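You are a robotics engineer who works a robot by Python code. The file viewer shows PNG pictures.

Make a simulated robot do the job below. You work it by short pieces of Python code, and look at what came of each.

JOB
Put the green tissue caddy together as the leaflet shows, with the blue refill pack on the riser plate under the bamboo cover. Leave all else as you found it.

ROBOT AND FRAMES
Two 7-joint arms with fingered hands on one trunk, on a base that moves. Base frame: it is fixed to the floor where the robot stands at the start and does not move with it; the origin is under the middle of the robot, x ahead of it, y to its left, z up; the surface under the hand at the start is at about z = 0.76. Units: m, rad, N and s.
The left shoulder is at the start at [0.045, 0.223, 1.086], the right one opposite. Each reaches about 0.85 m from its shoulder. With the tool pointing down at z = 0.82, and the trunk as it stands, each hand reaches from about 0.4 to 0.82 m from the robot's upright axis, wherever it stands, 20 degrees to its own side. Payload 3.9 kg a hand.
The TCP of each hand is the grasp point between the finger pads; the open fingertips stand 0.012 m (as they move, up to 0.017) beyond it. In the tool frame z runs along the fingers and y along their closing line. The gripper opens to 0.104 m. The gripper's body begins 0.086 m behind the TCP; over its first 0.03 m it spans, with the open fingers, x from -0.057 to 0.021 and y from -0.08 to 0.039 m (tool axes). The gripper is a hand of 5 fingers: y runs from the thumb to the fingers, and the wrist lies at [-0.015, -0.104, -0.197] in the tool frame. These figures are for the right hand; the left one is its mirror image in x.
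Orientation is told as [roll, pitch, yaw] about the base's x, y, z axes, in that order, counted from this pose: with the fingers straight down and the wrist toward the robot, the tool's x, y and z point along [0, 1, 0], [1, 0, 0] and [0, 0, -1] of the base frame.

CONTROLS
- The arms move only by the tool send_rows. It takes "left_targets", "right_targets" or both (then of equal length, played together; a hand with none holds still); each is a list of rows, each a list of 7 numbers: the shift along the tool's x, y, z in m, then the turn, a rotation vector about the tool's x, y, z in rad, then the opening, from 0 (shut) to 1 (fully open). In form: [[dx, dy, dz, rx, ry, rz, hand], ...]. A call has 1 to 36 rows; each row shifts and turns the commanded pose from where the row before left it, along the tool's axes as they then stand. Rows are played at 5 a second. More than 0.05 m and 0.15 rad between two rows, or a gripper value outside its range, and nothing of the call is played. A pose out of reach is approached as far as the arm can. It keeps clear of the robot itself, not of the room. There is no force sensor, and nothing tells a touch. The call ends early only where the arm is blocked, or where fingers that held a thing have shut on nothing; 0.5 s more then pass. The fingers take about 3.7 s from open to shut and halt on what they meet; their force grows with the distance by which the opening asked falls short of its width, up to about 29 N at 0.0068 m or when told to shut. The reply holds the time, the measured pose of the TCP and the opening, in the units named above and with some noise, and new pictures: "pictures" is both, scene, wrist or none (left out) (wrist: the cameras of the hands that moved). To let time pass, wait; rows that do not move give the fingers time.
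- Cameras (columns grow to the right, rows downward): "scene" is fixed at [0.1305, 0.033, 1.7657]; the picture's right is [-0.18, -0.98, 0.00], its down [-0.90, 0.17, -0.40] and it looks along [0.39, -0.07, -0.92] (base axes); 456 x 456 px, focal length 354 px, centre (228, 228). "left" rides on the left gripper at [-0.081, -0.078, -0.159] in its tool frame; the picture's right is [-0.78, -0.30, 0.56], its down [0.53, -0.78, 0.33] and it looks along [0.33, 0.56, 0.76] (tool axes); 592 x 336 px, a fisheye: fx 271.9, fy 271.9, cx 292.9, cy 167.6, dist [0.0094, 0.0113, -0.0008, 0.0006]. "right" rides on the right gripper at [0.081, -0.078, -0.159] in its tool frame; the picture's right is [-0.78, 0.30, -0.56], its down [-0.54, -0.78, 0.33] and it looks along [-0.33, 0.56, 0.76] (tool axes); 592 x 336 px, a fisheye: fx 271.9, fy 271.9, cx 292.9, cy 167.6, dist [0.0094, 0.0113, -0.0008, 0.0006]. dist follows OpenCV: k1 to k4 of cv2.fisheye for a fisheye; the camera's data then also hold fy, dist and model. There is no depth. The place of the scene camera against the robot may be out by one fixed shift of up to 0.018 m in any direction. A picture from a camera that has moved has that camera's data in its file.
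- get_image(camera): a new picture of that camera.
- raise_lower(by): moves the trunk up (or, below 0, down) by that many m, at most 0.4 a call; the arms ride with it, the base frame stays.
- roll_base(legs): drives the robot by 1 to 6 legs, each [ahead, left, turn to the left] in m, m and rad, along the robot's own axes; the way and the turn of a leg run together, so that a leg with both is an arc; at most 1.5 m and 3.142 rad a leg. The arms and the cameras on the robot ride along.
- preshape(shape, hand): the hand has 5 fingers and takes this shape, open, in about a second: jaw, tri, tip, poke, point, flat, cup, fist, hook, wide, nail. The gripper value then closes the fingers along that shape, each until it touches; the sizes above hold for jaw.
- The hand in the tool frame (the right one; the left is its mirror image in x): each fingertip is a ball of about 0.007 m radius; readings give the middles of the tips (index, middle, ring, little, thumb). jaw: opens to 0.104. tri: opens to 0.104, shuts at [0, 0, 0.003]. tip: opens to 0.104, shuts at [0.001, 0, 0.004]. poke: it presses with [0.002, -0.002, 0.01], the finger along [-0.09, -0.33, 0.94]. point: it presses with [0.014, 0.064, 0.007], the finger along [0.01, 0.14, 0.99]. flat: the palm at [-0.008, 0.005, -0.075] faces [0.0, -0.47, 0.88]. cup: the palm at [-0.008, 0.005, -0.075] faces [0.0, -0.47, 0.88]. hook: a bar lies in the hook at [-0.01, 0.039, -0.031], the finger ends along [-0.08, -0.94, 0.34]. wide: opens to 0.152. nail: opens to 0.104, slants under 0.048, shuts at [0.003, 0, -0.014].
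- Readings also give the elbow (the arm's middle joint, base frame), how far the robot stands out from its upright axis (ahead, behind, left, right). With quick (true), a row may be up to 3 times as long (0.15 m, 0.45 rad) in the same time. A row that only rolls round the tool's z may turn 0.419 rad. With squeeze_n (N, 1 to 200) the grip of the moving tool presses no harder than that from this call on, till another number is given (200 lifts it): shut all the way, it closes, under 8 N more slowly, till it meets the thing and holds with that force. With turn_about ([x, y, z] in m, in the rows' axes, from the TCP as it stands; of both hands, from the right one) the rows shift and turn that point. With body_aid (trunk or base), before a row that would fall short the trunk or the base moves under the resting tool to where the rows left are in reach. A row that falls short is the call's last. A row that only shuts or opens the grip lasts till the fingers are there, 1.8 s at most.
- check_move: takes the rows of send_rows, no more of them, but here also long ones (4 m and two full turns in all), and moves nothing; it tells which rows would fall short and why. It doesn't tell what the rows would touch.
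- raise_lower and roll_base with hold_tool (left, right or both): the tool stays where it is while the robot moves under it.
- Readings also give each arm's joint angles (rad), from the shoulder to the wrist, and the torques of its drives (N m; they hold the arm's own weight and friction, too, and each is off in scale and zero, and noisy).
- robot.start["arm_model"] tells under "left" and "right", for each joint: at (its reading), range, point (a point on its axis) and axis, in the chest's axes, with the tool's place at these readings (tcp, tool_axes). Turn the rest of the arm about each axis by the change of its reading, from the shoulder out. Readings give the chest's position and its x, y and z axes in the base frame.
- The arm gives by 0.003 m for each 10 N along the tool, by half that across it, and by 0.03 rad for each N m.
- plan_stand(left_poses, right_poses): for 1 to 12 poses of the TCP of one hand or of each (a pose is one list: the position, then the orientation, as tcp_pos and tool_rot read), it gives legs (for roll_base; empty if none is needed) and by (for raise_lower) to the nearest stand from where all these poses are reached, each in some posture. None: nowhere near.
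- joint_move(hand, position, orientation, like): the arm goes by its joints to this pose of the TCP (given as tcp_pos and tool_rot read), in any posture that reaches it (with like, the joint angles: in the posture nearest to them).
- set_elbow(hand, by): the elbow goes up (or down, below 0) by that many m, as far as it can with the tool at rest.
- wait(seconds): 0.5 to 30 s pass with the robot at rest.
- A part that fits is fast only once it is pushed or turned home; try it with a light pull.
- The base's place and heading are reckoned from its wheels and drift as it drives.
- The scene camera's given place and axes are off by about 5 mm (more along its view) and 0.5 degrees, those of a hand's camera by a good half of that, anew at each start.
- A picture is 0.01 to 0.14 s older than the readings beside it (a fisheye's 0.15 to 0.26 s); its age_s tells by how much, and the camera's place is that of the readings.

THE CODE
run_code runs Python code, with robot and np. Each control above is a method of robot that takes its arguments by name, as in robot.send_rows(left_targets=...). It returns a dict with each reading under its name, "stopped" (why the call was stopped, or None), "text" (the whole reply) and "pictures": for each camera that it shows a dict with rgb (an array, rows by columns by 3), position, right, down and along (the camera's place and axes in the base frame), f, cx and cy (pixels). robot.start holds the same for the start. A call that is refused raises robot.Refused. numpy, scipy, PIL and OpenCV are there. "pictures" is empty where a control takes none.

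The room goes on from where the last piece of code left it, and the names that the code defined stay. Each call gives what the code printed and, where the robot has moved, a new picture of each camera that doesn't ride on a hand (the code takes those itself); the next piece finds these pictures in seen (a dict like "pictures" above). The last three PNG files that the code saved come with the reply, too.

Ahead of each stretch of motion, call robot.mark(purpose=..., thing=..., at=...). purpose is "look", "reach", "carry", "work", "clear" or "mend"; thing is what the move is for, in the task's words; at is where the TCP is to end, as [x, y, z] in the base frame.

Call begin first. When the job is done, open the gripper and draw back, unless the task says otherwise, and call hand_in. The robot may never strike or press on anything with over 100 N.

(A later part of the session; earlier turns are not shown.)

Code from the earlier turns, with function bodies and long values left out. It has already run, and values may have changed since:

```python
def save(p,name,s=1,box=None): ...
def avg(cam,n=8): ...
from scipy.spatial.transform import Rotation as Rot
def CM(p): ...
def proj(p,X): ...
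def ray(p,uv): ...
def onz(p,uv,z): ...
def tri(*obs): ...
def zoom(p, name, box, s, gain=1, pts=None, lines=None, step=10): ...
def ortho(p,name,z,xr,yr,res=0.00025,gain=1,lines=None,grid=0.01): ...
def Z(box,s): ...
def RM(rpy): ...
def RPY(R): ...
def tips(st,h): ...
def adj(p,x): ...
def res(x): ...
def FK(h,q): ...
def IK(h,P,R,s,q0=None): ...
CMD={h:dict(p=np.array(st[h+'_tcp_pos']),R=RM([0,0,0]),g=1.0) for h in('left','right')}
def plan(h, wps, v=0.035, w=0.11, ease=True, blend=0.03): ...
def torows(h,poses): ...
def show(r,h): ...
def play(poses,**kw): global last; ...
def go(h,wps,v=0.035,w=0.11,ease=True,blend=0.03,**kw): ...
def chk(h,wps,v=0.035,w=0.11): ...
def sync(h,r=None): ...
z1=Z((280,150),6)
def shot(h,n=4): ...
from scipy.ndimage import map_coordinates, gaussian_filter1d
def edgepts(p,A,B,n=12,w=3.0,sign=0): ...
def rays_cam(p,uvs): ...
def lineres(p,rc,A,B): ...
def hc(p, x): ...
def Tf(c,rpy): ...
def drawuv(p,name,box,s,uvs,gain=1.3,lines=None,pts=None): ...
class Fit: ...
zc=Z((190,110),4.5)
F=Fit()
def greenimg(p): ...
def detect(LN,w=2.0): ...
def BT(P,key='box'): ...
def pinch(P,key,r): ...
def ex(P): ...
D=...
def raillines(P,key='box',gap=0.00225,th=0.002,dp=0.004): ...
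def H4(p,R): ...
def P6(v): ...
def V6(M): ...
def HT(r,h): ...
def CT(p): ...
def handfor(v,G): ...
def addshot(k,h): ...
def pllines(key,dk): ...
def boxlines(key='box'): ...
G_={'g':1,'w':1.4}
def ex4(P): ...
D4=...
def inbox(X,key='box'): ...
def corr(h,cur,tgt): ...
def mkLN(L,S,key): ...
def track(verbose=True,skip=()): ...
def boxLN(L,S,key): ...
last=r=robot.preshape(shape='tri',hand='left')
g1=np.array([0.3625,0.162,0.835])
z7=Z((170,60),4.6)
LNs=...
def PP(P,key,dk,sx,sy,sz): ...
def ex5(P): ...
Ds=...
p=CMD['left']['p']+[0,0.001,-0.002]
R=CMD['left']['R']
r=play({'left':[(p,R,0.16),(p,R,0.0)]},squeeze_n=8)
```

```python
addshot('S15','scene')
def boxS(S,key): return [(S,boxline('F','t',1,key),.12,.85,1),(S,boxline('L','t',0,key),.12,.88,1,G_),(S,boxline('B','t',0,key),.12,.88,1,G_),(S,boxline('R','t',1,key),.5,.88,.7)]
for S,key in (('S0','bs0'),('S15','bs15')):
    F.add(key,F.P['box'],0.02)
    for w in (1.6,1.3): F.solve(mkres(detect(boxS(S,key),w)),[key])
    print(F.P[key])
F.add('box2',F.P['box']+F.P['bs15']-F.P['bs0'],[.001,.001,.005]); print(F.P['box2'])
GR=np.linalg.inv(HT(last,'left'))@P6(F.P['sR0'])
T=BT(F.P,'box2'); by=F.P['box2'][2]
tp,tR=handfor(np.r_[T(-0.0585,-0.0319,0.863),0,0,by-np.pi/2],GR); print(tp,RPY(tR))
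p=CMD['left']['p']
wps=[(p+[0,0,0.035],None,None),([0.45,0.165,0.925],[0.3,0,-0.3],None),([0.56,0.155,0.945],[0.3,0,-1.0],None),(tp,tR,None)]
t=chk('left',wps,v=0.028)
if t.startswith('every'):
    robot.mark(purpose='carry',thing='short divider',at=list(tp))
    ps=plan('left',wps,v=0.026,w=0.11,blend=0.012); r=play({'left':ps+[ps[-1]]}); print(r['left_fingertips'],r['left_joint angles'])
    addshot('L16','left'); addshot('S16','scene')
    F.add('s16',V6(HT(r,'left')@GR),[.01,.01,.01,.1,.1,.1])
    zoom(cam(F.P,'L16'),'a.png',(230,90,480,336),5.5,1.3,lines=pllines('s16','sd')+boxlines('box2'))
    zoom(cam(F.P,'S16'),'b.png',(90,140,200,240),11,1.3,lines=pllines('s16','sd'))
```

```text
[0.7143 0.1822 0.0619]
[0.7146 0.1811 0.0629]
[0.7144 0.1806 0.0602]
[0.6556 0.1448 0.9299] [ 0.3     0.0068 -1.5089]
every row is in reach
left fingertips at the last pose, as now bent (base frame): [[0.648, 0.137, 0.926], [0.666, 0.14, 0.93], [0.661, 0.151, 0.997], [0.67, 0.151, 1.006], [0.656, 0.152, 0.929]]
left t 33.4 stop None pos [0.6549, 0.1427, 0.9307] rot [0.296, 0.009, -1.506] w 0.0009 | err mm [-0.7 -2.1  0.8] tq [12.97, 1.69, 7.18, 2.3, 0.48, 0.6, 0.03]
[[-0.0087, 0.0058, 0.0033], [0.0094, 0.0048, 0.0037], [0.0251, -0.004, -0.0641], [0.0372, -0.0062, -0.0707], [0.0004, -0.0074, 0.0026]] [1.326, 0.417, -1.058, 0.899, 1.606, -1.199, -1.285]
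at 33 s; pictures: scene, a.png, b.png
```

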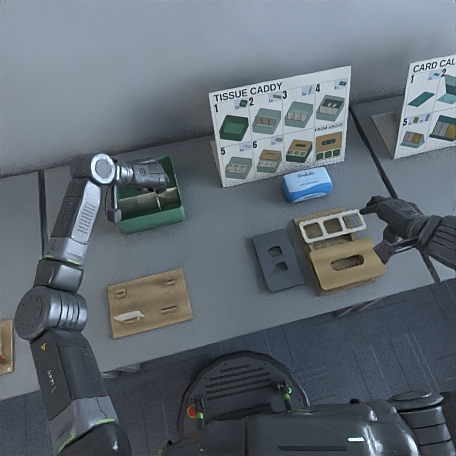

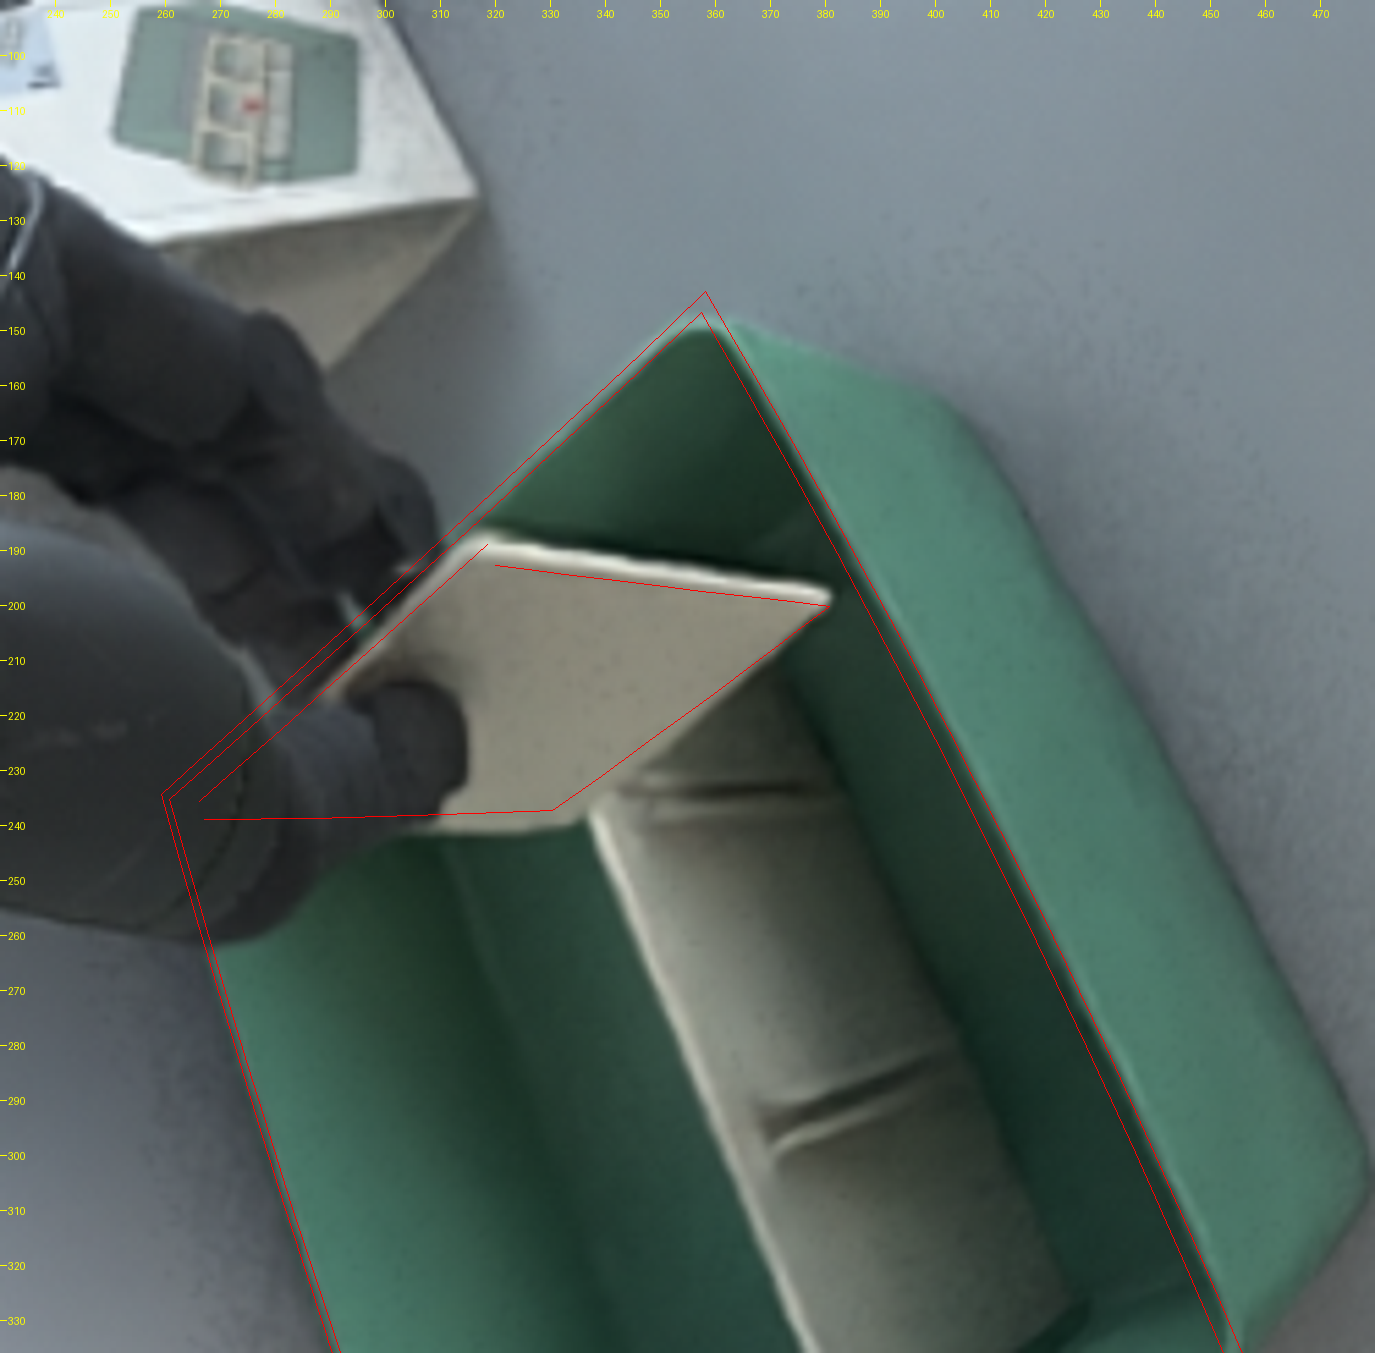

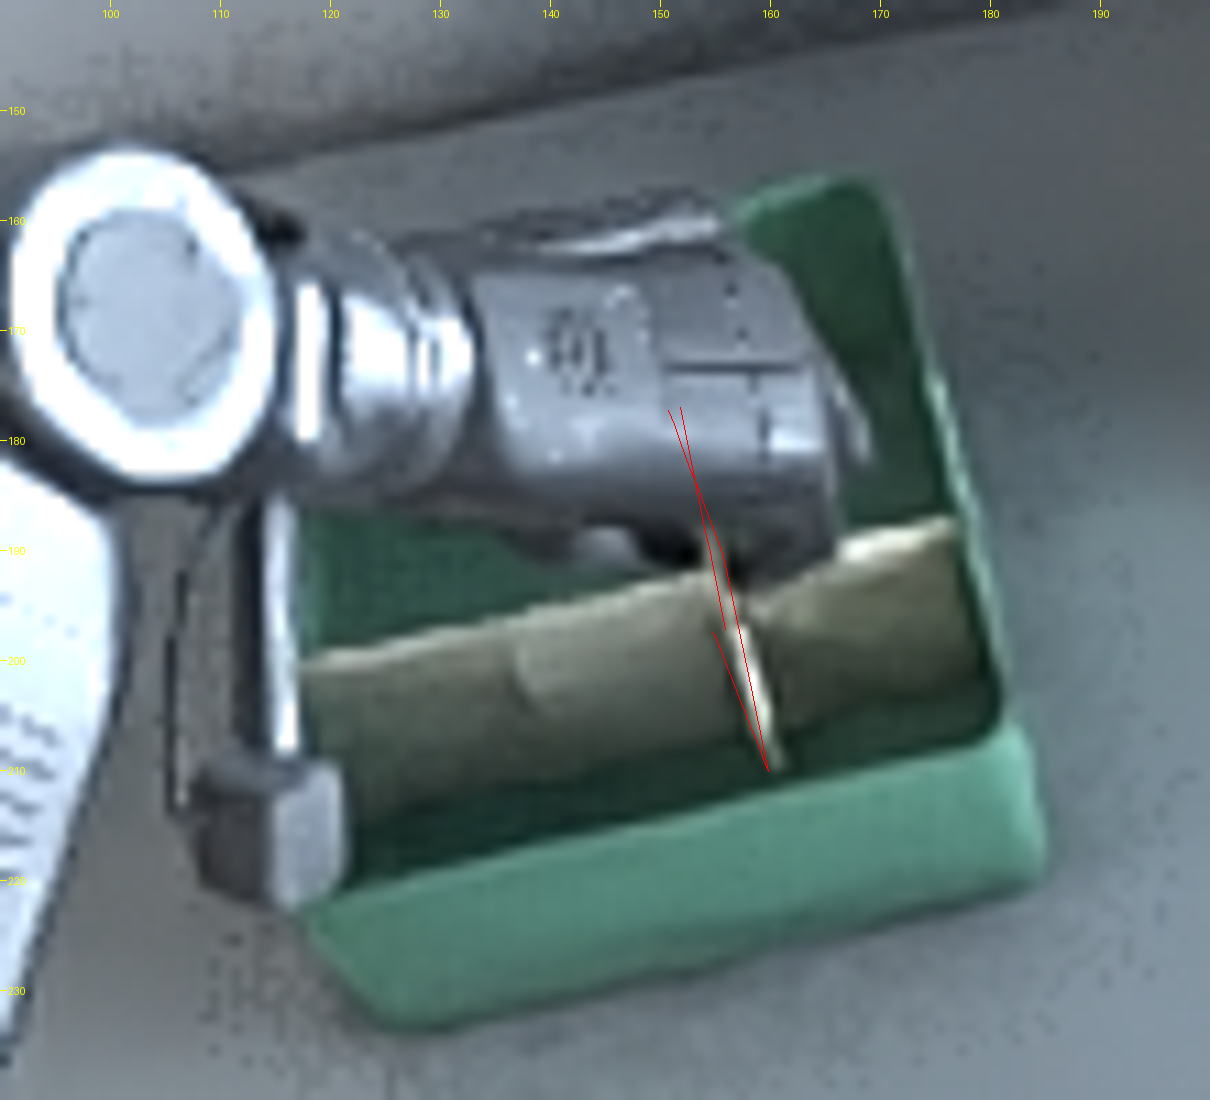

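```python
def pinch(P,key,r,h='left'):
    t=tips(r,h); m=(t[4]+(t[0]*0.5+t[1]*0.5))/2; n=Rot.from_euler('xyz',P[key][3:]).as_matrix()[:,0]
    return (m-P[key][:3])@n/0.0008
MOUNT={'left':np.mean([np.linalg.inv(HT(IM[k]['st'],'left'))@CT(IM[k]) for k in ('L0','L1','L2','L3','L4','L5','L10','L11','L12','L13','L14','L15','L16')],0)}; print(V6(MOUNT['left']))
def camhand(P,k,h='left'):
    # the hand's pose that belongs to the fitted camera
    return CT(hc(IM[k],P['n'+k]))@np.linalg.inv(MOUNT[h])
def held(P,key,k,pin,h='left'):
    t=np.array(IM[k]['st'][h+'_fingertips']); m=np.r_[(t[4]+(t[0]+t[1])/2)/2,1]
    q=(np.linalg.inv(P6(P[key]))@camhand(P,k,h)@m)[:3]
    return q if pin is None else list((q-[0,pin[1],pin[2]])/[0.0007,0.001,0.001])
for k in ('nL13','nL15','nL16'): F.sig[k]=np.array([.0012]*3+[.003]*3)
z8=Z((210,120),6)
X_={n:tri(*[(cam(F.P,k),uv) for k,uv in PT[n]])[0] for n in ('scNR','bNL')}
F.solve(mkres(detect([('L15',plline('sL0','sd','T',1),.5,.92,1),('L15',plline('sL0','sd','L',-1),.3,.9,1)],3),KN=[('L15',X_['scNR'],z8(1225,605))]*6+[('L15',X_['bNL'],z8(371,1151))]),['nL15'])
pin=held(F.P,'sR0','L15',None); print('pin',pin,F.P['nL15'])
F.add('ldS',np.r_[BT(F.P,'box2')(-0.0234,0,0.7635),0,0,F.P['box2'][2]],[.001,.001,.002,.002,.008,.006])
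def LNbox2(L,key='box2'): return [(L,boxline('R','t',1,key),.07,.3,1),(L,boxline('F','t',1,key),.1,.85,1),(L,boxline('B','t',0,key),.25,.65,1,G_),(L,boxline('F','b',0,key),.15,.85,.3,G_),(L,plline('ldS','ld','T',1),.42,.85,1)]
def LNs(L,key): return [(L,plline(key,'sd','T',1),.08,.55,1,{'n':6}),(L,plline(key,'sd','R',1),.08,.9,1),(L,plline(key,'sd','B',-1),.08,.6,1,{'n':8}),(L,plline(key,'sd','L',-1),.05,.4,1,{'n':6})]
LN13=boxLN('L13',None,'box2')+[('L13',plline('ldS','ld','T',1),.04,.6,1),('L13',plline('ldS','ld','B',-1),.4,.6,.5)]
for w in (5,2.5,1.6):
    D13=detect(LN13,min(w,2.5)); D16=detect(LNbox2('L16'),min(w,3))+detect(LNs('L16','s16'),w)
    F.solve(mkres(D13+D16,extra=lambda P:held(P,'s16','L16',pin)),['box2','ldS','s16','nL13','nL16'])
report(D13+D16)
for k in ['box2','ldS','s16','nL13','nL16']: print(k,F.P[k],F.sd[k])
print([inbox(x,'box2') for x in plline('s16','sd','B',0)(F.P)],[inbox(x,'box2') for x in plline('ldS','ld','T',0)(F.P)],held(F.P,'s16','L16',pin))
def ldrails(P,gap=0.00225,dp=0.004):
    T=Tf(P['ldS'][:3],P['ldS'][3:]); gy=P['rail'][2]; t=0.0015
    return [[T(-t,s*gy+e*gap,0.078),T(-t-dp,s*gy+e*gap,0.078),T(-t-dp,s*gy+e*gap,0.0)] for s in(1,-1) for e in(1,-1)]
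zoom(cam(F.P,'L16'),'a.png',(280,140,440,320),8,1.5,lines=pllines('s16','sd')+boxlines('box2')+ldrails(F.P))
zoom(cam(F.P,'L13'),'b.png',(300,150,440,325),8,1.5,lines=pllines('ldS','ld')+boxlines('box2')+ldrails(F.P)+raillines(F.P,'box2'))
zoom(cam(F.P,'S16'),'c.png',(135,180,190,225),16,1.3,lines=pllines('s16','sd'))
```

```text
[-0.0807 -0.0782 -0.1594  0.4121 -0.5903 -2.7774]
pin [-0.0007 -0.0012  0.0644] [-0.0005  0.0009  0.0002 -0.0006 -0.0004  0.0011]
0:L13 n9 -0.21/0.23; 1:L13 n10 -0.22/0.07; 2:L13 n10 0.48/0.10; 3:L13 n10 -0.18/0.09; 4:L13 n10 0.15/0.28; 5:L13 n10 -0.11/0.09; 6:L13 n10 0.04/0.28; 7:L13 n10 0.35/0.28; 8:L16 n10 -0.02/0.18; 9:L16 n10 -0.33/0.26; 10:L16 n10 0.32/0.10; 11:L16 n10 1.15/0.15; 12:L16 n10 -0.07/0.10; 13:L16 n6 0.14/0.19; 14:L16 n10 -0.01/0.23; 15:L16 n8 -0.00/0.19; 16:L16 n6 0.06/0.25; 
box2 [0.7139 0.1806 0.0645] [0.0006 0.0007 0.0028]
ldS [ 0.6915  0.1792  0.763  -0.     -0.0017  0.0603] [0.0007 0.001  0.0012 0.002  0.0063 0.0046]
s16 [ 0.6571  0.1458  0.8648 -0.0317  0.032  -1.4463] [0.0012 0.0009 0.0011 0.0148 0.0073 0.0093]
nL13 [ 0.0006  0.0014 -0.0011 -0.0006  0.0015  0.0003] [0.0008 0.0007 0.0005 0.0022 0.0025 0.0024]
nL16 [-0.0009  0.0012  0.0015  0.0002  0.0007 -0.0005] [0.0008 0.0008 0.0009 0.0025 0.0024 0.0026]
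[array([-0.0913, -0.033 ,  0.8658]), array([-0.0266, -0.0291,  0.8638])] [array([-0.023 , -0.0937,  0.8506]), array([-0.0222,  0.0939,  0.8506])] [np.float64(-1.0578220264656164), np.float64(0.046502346187237), np.float64(-0.8857592145916637)]
at 33 s; pictures: a.png, b.png, c.png
```

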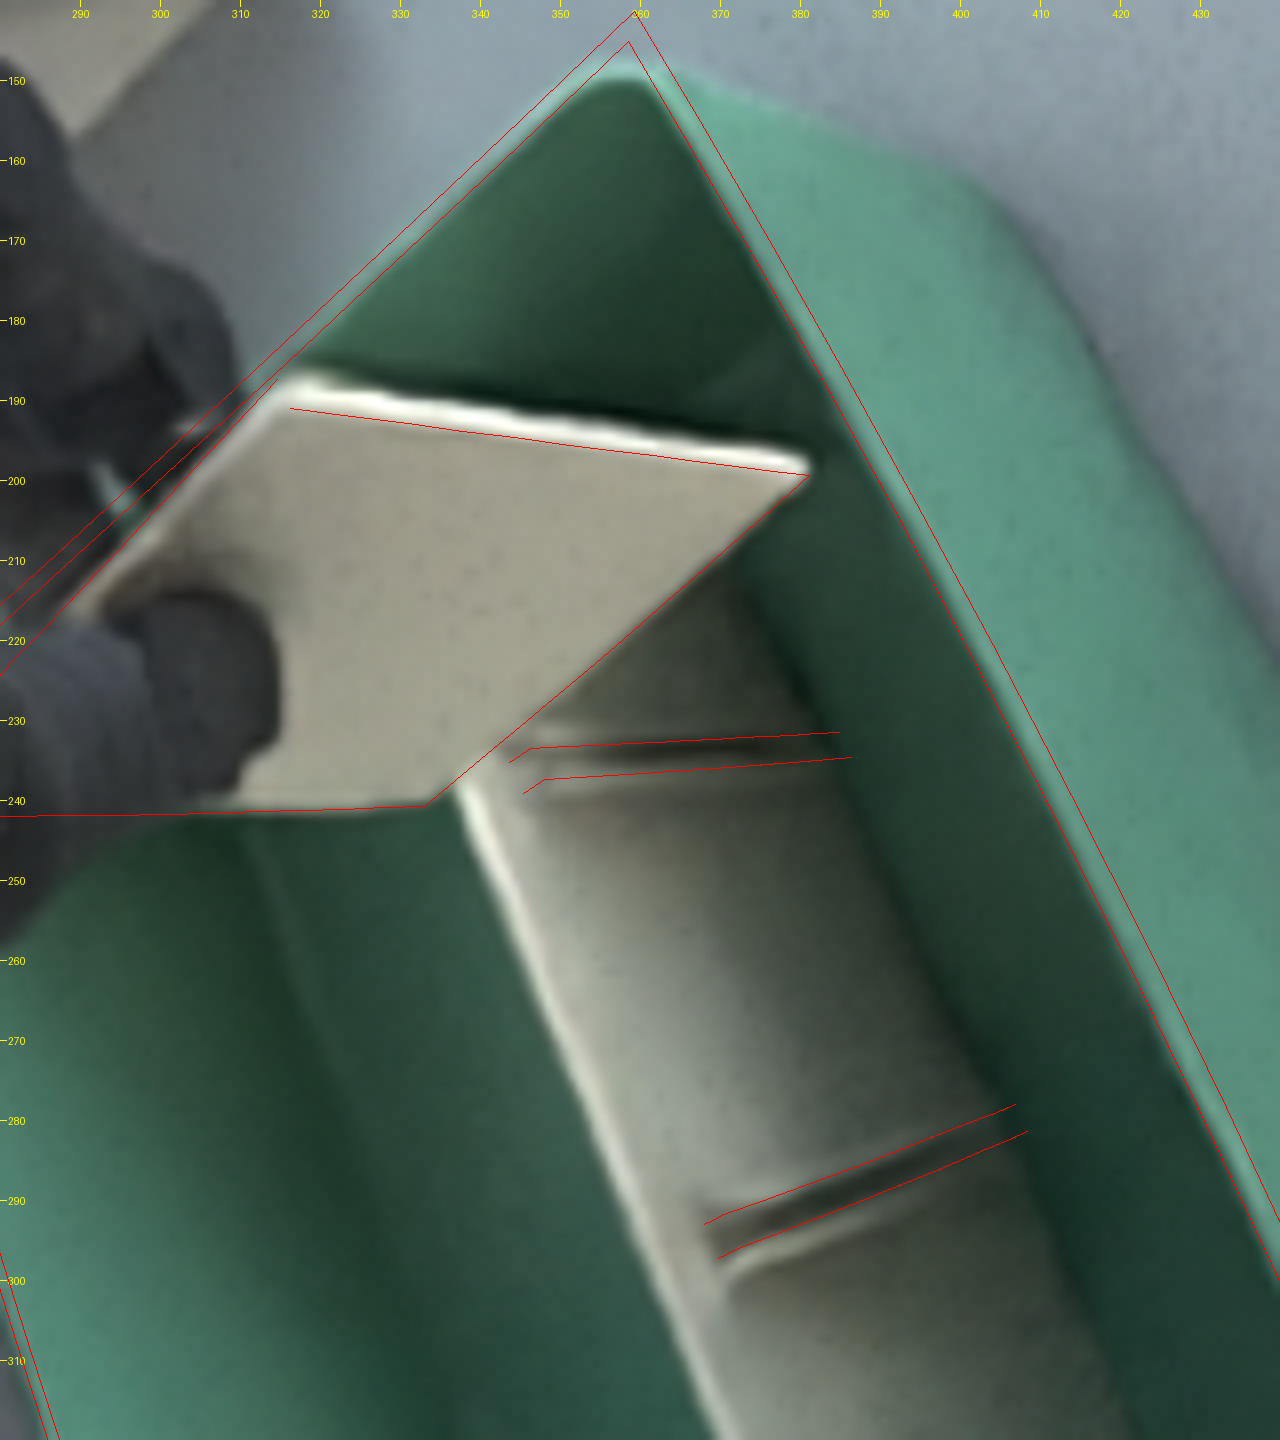

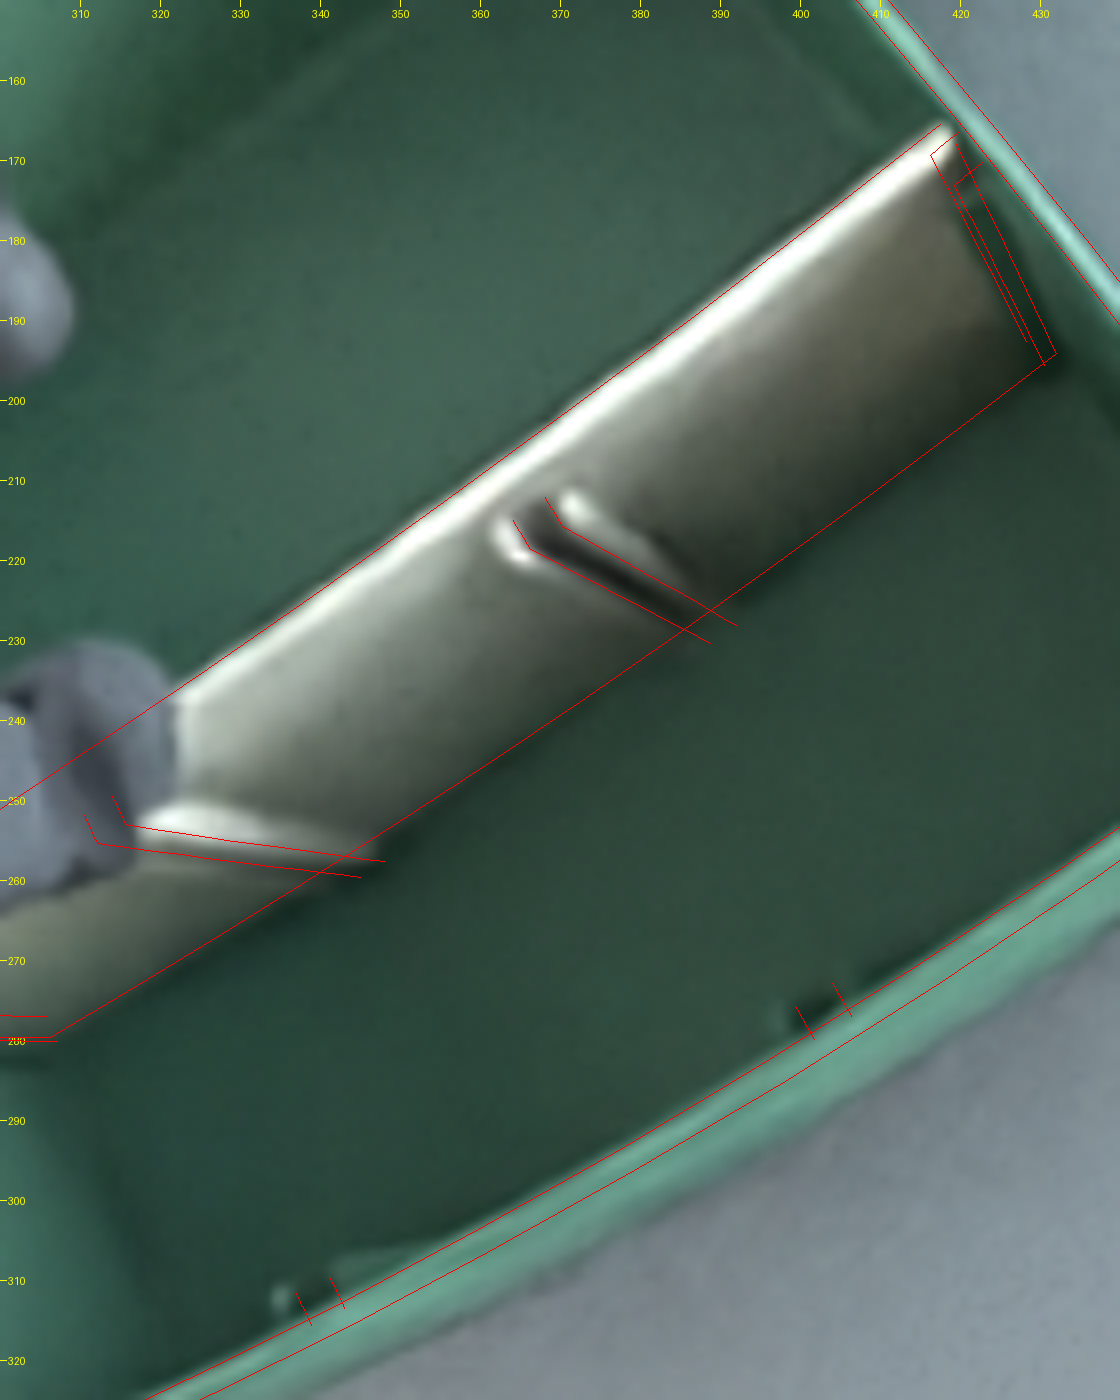

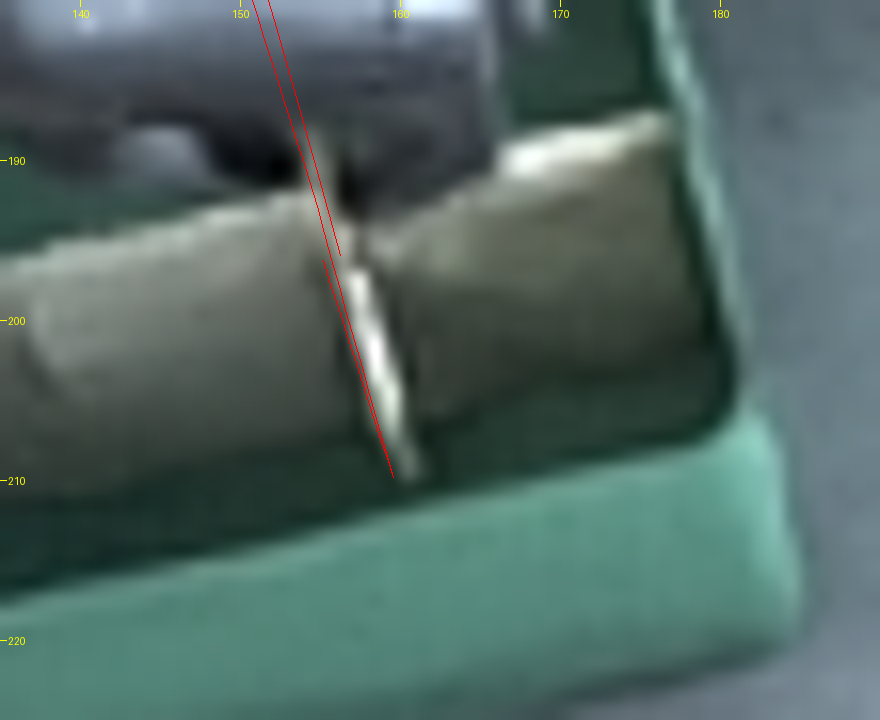

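```python
def ridge(p,A,B,n=8,w=2.0):
    img=np.asarray(p['rgb']).astype(float).mean(2); out=[]
    for s in np.linspace(0,1,n):
        X=A+(B-A)*s; uv=proj(p,X); d=proj(p,X+(B-A)*1e-3)-uv; d/=np.linalg.norm(d); nn=np.array([-d[1],d[0]]); ts=np.arange(-w-2,w+2.01,0.1); prof=0
        for o in(-1,0,1):
            q=uv+o*d+ts[:,None]*nn-0.5; prof=prof+map_coordinates(img,[q[:,1],q[:,0]],order=1)
        g=gaussian_filter1d(prof,5); g[abs(ts)>w]=0; out.append(uv+ts[g.argmax()]*nn)
    return np.array(out)
def Dridge(S,key,s0=0.1,s1=0.6,wt=1.2):
    f=plline(key,'sd','R',0); A,B=f(F.P); p=cam(F.P,S); uv=ridge(p,A+(B-A)*s0,A+(B-A)*s1); return [(S,f,uv,rays_cam(p,uv),wt)]
DS=detect(boxS('S15','box2'),1.3)+Dridge('S16','s16')
zb13=Z((300,150),8)
def ex6(P):
    a,b,zt,z0,w=P['bd']; T=BT(P,'box2'); gx,gz,gy=P['rail']; c=cam(P,'L13')
    return ex5(P)+held(P,'s16','L16',held(P,'sR0','L15',None))+list(proj(c,T(-a+w+0.003,gy,gz))-zb13(314,1291))+list(proj(c,T(-a+w+0.003,-gy,gz))-zb13(812,1003))
ALLK=['cS','cL','cR','box','bd','rail','ld','ld0','ld3','ld4','sd','sR0','sL0','nL0','nL1','nL2','nL3','nL4','nR0','nL14','box2','ldS','s16','nL13','nL16']
F.solve(mkres(D+D4+Ds+D13+D16+DS,PT,KN,ex6),ALLK); report(D13+D16+DS)
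for k in ['cL','bd','rail','sd','box2','ldS','s16','nL13','nL16']: print(k,F.P[k],F.sd[k])
pin=held(F.P,'sR0','L15',None)
print([inbox(x,'box2') for x in plline('s16','sd','B',0)(F.P)],[inbox(x,'box2') for x in plline('ldS','ld','T',0)(F.P)],held(F.P,'s16','L16',pin))
```

```text
0:L13 n9 -0.19/0.23; 1:L13 n10 -0.15/0.08; 2:L13 n10 0.39/0.10; 3:L13 n10 -0.17/0.09; 4:L13 n10 0.08/0.29; 5:L13 n10 -0.08/0.09; 6:L13 n10 0.01/0.28; 7:L13 n10 0.33/0.28; 8:L16 n10 0.05/0.18; 9:L16 n10 -0.24/0.26; 10:L16 n10 0.18/0.10; 11:L16 n10 0.94/0.15; 12:L16 n10 -0.03/0.11; 13:L16 n6 0.09/0.20; 14:L16 n10 -0.04/0.22; 15:L16 n8 -0.08/0.15; 16:L16 n6 0.07/0.26; 17:S15 n10 0.06/0.13; 18:S15 n10 -0.09/0.13; 19:S15 n10 -0.07/0.14; 20:S15 n10 -0.34/0.06; 21:S16 n8 0.22/0.14; 
cL [-0.0015  0.0021  0.0003  0.0003  0.002   0.0054] [0.0009 0.0008 0.001  0.0024 0.0024 0.0018]
bd [0.0946 0.0978 0.8524 0.7625 0.0026] [0.0003 0.0003 0.0011 0.0018 0.0002]
rail [-0.0237  0.8455  0.0316] [0.001  0.0018 0.0005]
sd [0.0323 0.0744 0.0029] [0.0003 0.0015 0.0002]
box2 [0.7139 0.181  0.064 ] [0.0006 0.0007 0.003 ]
ldS [ 0.6914  0.1792  0.7634  0.     -0.0016  0.0597] [0.0007 0.001  0.0015 0.002  0.0067 0.0047]
s16 [ 0.6581  0.1456  0.8635 -0.0247  0.0282 -1.4401] [0.0012 0.0008 0.0016 0.0172 0.0116 0.0117]
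nL13 [ 0.0005  0.0009 -0.0008 -0.0002  0.0011  0.0001] [0.0008 0.0008 0.0006 0.0023 0.0025 0.0025]
nL16 [-0.0007  0.0006  0.0016  0.0001  0.0003 -0.0003] [0.0009 0.0008 0.0009 0.0026 0.0025 0.0026]
[array([-0.0902, -0.0339,  0.8643]), array([-0.0258, -0.0295,  0.8628])] [array([-0.0231, -0.0943,  0.8507]), array([-0.0223,  0.0937,  0.8507])] [np.float64(-0.5784420276645107), np.float64(-0.2447472340187729), np.float64(-0.1675901659045631)]
at 33 s; pictures: none, as the robot has not moved
```

```python
T=BT(F.P,'box2'); by=0.062
def stgt(y,z): return np.r_[T(-0.0582,y,z),0,0,by-np.pi/2]
a1=corr('left',F.P['s16'],stgt(-0.0316,0.858)); a2=corr('left',F.P['s16'],stgt(-0.0316,0.849))
robot.mark(purpose='carry',thing='short divider',at=list(a2[0]))
r=play({'left':[(*a1,0.),(*a2,0.),(*a2,0.)]}); print(r['left_fingertips'])
sc=[16]
def strack(ridge_on=True,box='box2',fitbox=False):
    sc[0]+=1; i=sc[0]; L,S,key='L%d'%i,'S%d'%i,'s%d'%i
    addshot(L,'left'); addshot(S,'scene'); F.sig['n'+L]=np.array([.0012]*3+[.003]*3); F.P['n'+L]=F.P['nL%d'%(i-1)].copy()
    F.add(key,V6(CT(cam(F.P,L))@np.linalg.inv(CT(cam(F.P,'L%d'%(i-1))))@P6(F.P['s%d'%(i-1)])),[.01,.01,.01,.1,.1,.1])
    for w in (4,2,1.6):
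        Dd=detect(LNbox2(L,box),min(w,3))+detect(LNs(L,key),w)+(Dridge(S,key) if ridge_on else [])
        F.solve(mkres(Dd,extra=lambda P:held(P,key,L,pin)),[key,'n'+L])
    report(Dd); print(F.P[key],F.P['n'+L],[inbox(x,box) for x in plline(key,'sd','B',0)(F.P)]); return L,S,key
L,S,key=strack()
zoom(cam(F.P,L),'a.png',(280,140,440,320),8,1.5,lines=pllines(key,'sd')+boxlines('box2')+ldrails(F.P))
zoom(cam(F.P,L),'b.png',(310,175,410,255),13,1.6)
zoom(cam(F.P,S),'c.png',(135,180,190,225),16,1.3,lines=pllines(key,'sd'))
```

```text
left t 34.1 stop None pos [0.6535, 0.1446, 0.916] rot [0.323, -0.019, -1.575] w 0.0009 | err mm [-0.1 -2.2  0.8] tq [13.02, 0.95, 7.2, 2.11, 0.45, 0.59, 0.03]
[[-0.0087, 0.0058, 0.0033], [0.0094, 0.0048, 0.0037], [0.0251, -0.004, -0.0641], [0.0372, -0.0062, -0.0707], [0.0004, -0.0074, 0.0026]]
0:L17 n10 -0.01/0.22; 1:L17 n10 -0.02/0.35; 2:L17 n9 -0.16/0.09; 3:L17 n10 1.60/0.12; 4:L17 n9 -0.06/0.16; 5:L17 n6 0.07/0.22; 6:L17 n10 -0.03/0.27; 7:L17 n8 -0.02/0.15; 8:L17 n6 0.04/0.08; 9:S17 n8 0.18/0.36; 
[ 0.6586  0.1451  0.8502  0.0058 -0.001  -1.502 ] [-0.0014 -0.0008 -0.0003  0.0004 -0.0022  0.0007] [array([-0.0898, -0.0324,  0.8501]), array([-0.0253, -0.0321,  0.8504])]
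at 34 s; pictures: scene, a.png, b.png, c.png
```

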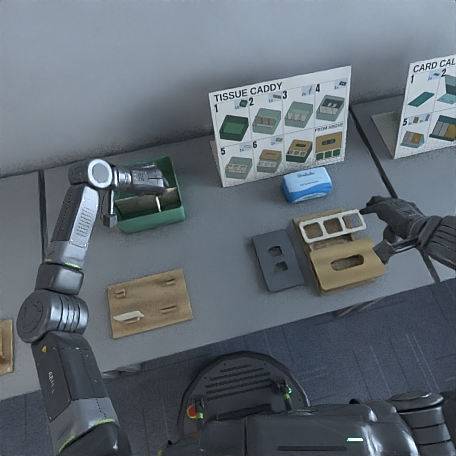

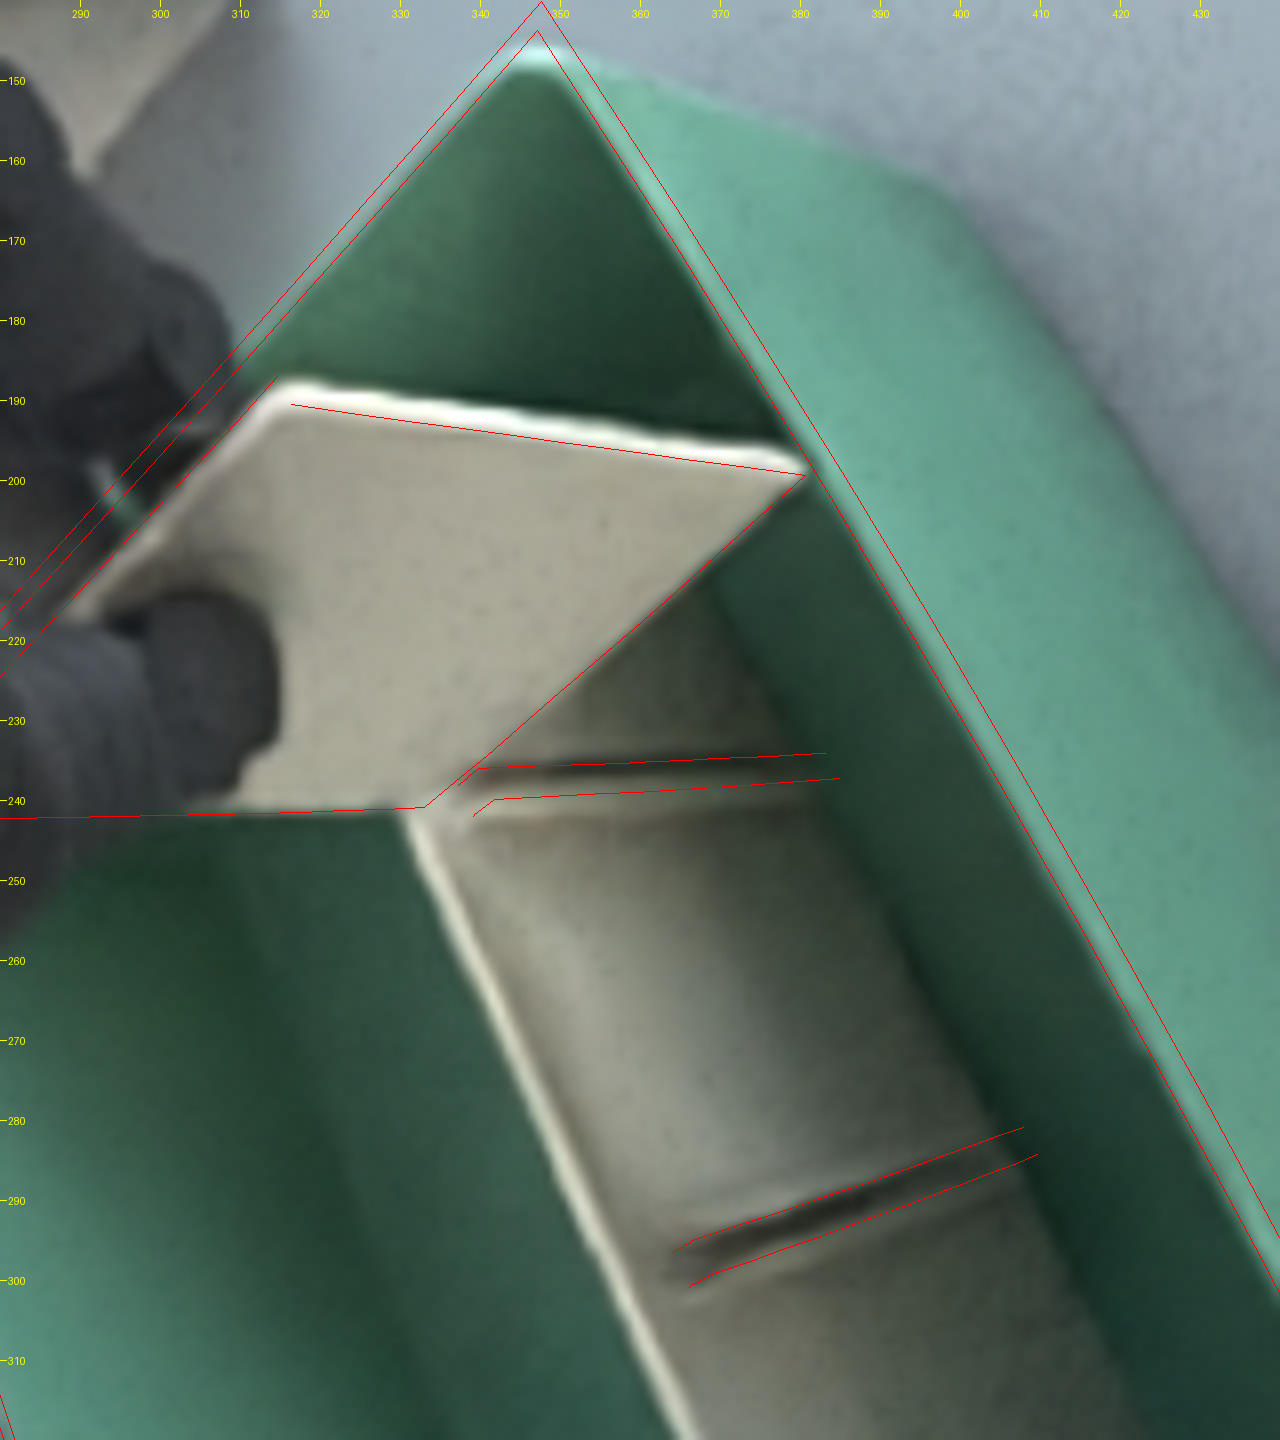

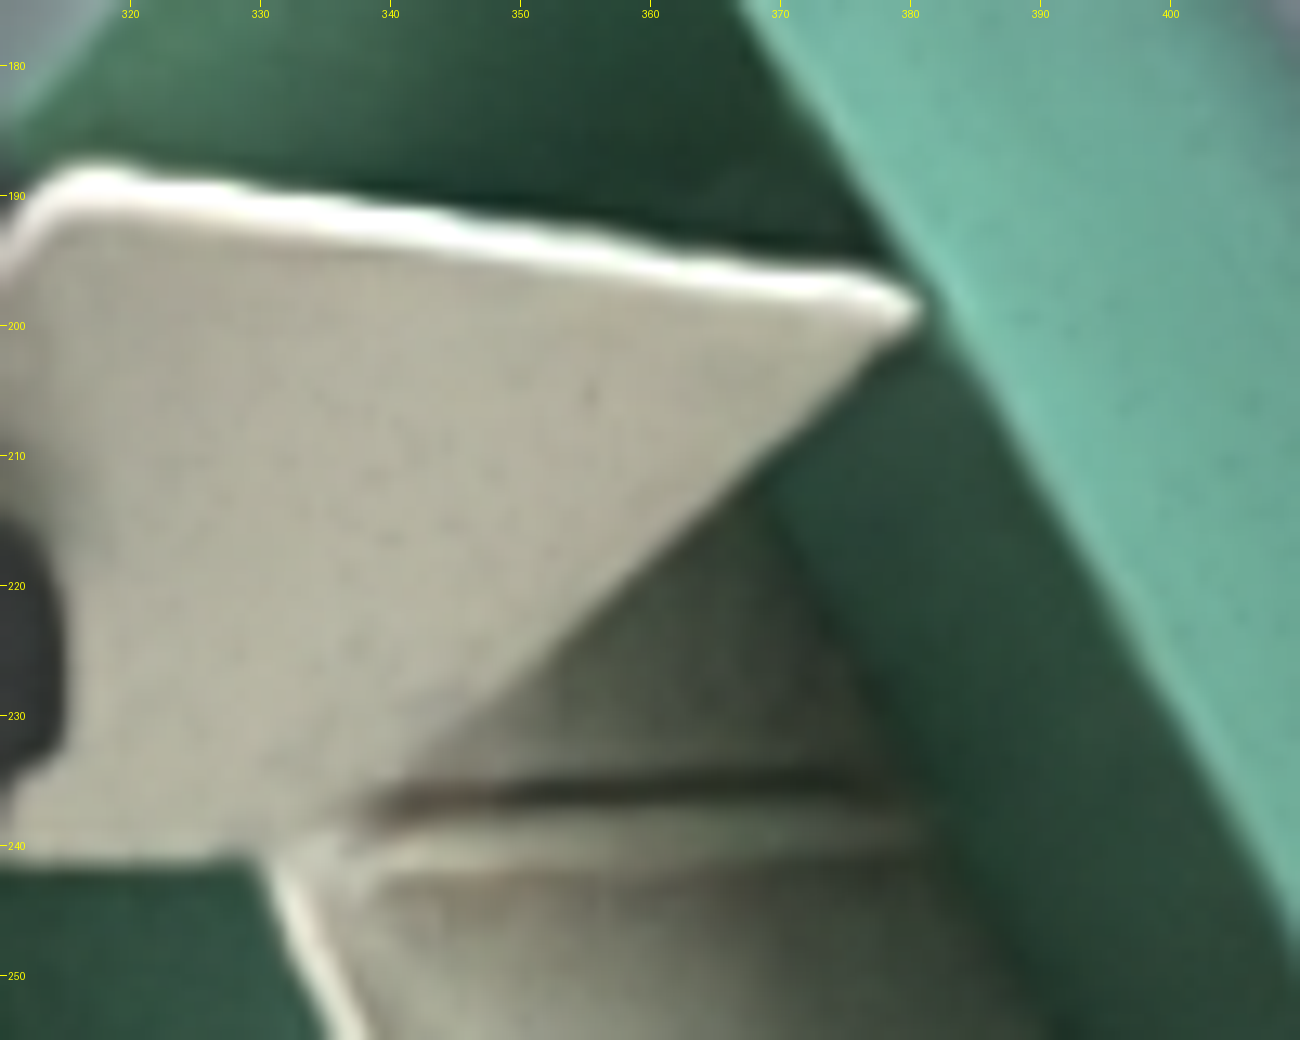

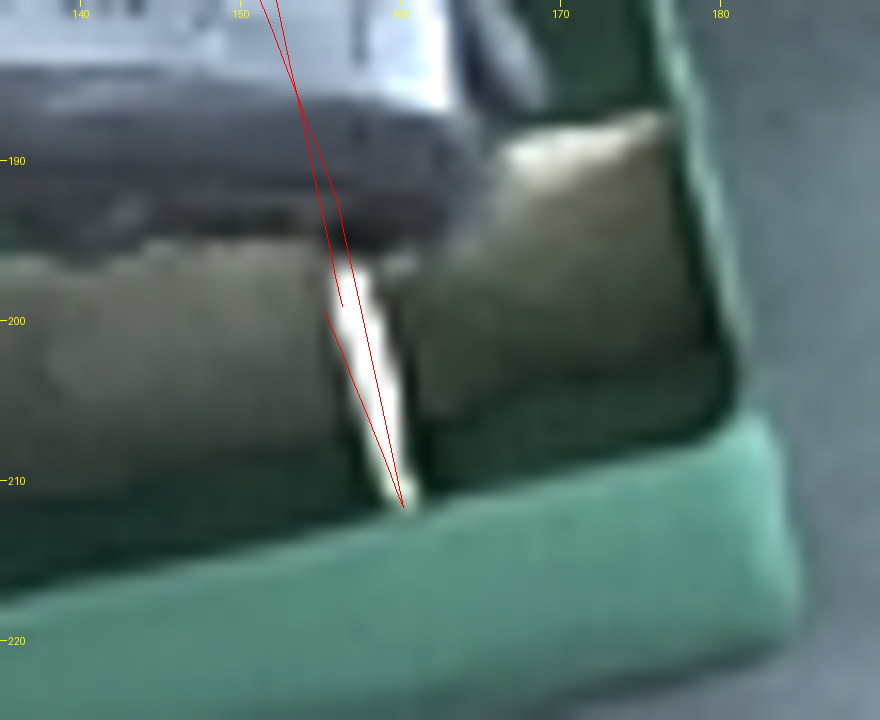

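```python
p=CMD['left']['p']+[-0.0005,0.0003,0]; R=CMD['left']['R']
robot.mark(purpose='work',thing='short divider',at=list(p+[0,0,-0.087]))
r=play({'left':[(p+[0,0,-z],R,0.) for z in (0.004,0.01,0.016,0.022,0.022)]}); print(r['left_fingertips'])
L,S,key=strack(False)
zoom(cam(F.P,L),'a.png',(280,120,440,320),7,1.5,lines=pllines(key,'sd')+boxlines('box2')+ldrails(F.P))
zoom(cam(F.P,L),'b.png',(300,175,400,255),13,1.6)
zoom(cam(F.P,S),'c.png',(135,180,190,225),16,1.3,lines=pllines(key,'sd'))
```

```text
left t 35.3 stop None pos [0.6525, 0.1466, 0.8944] rot [0.323, -0.018, -1.572] w 0.0009 | err mm [-0.6 -0.5  1.2] tq [13.06, 1.38, 6.85, 2.12, 0.52, 0.52, 0.02]
[[-0.0087, 0.0058, 0.0033], [0.0094, 0.0048, 0.0037], [0.0251, -0.004, -0.0641], [0.0372, -0.0062, -0.0707], [0.0004, -0.0074, 0.0026]]
0:L18 n8 -0.04/0.06; 1:L18 n10 -0.12/0.28; 2:L18 n9 -0.06/0.12; 3:L18 n10 1.32/0.09; 4:L18 n8 0.15/0.10; 5:L18 n6 0.08/0.11; 6:L18 n7 -0.02/0.22; 7:L18 n7 0.02/0.42; 8:L18 n4 0.04/0.77; 
[ 0.6566  0.1456  0.8295 -0.0059 -0.0233 -1.5274] [ 0.0001 -0.0006 -0.0002  0.001   0.0006 -0.0007] [array([-0.0918, -0.031 ,  0.8297]), array([-0.0273, -0.0323,  0.8293])]
at 35 s; pictures: scene, a.png, b.png, c.png
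```

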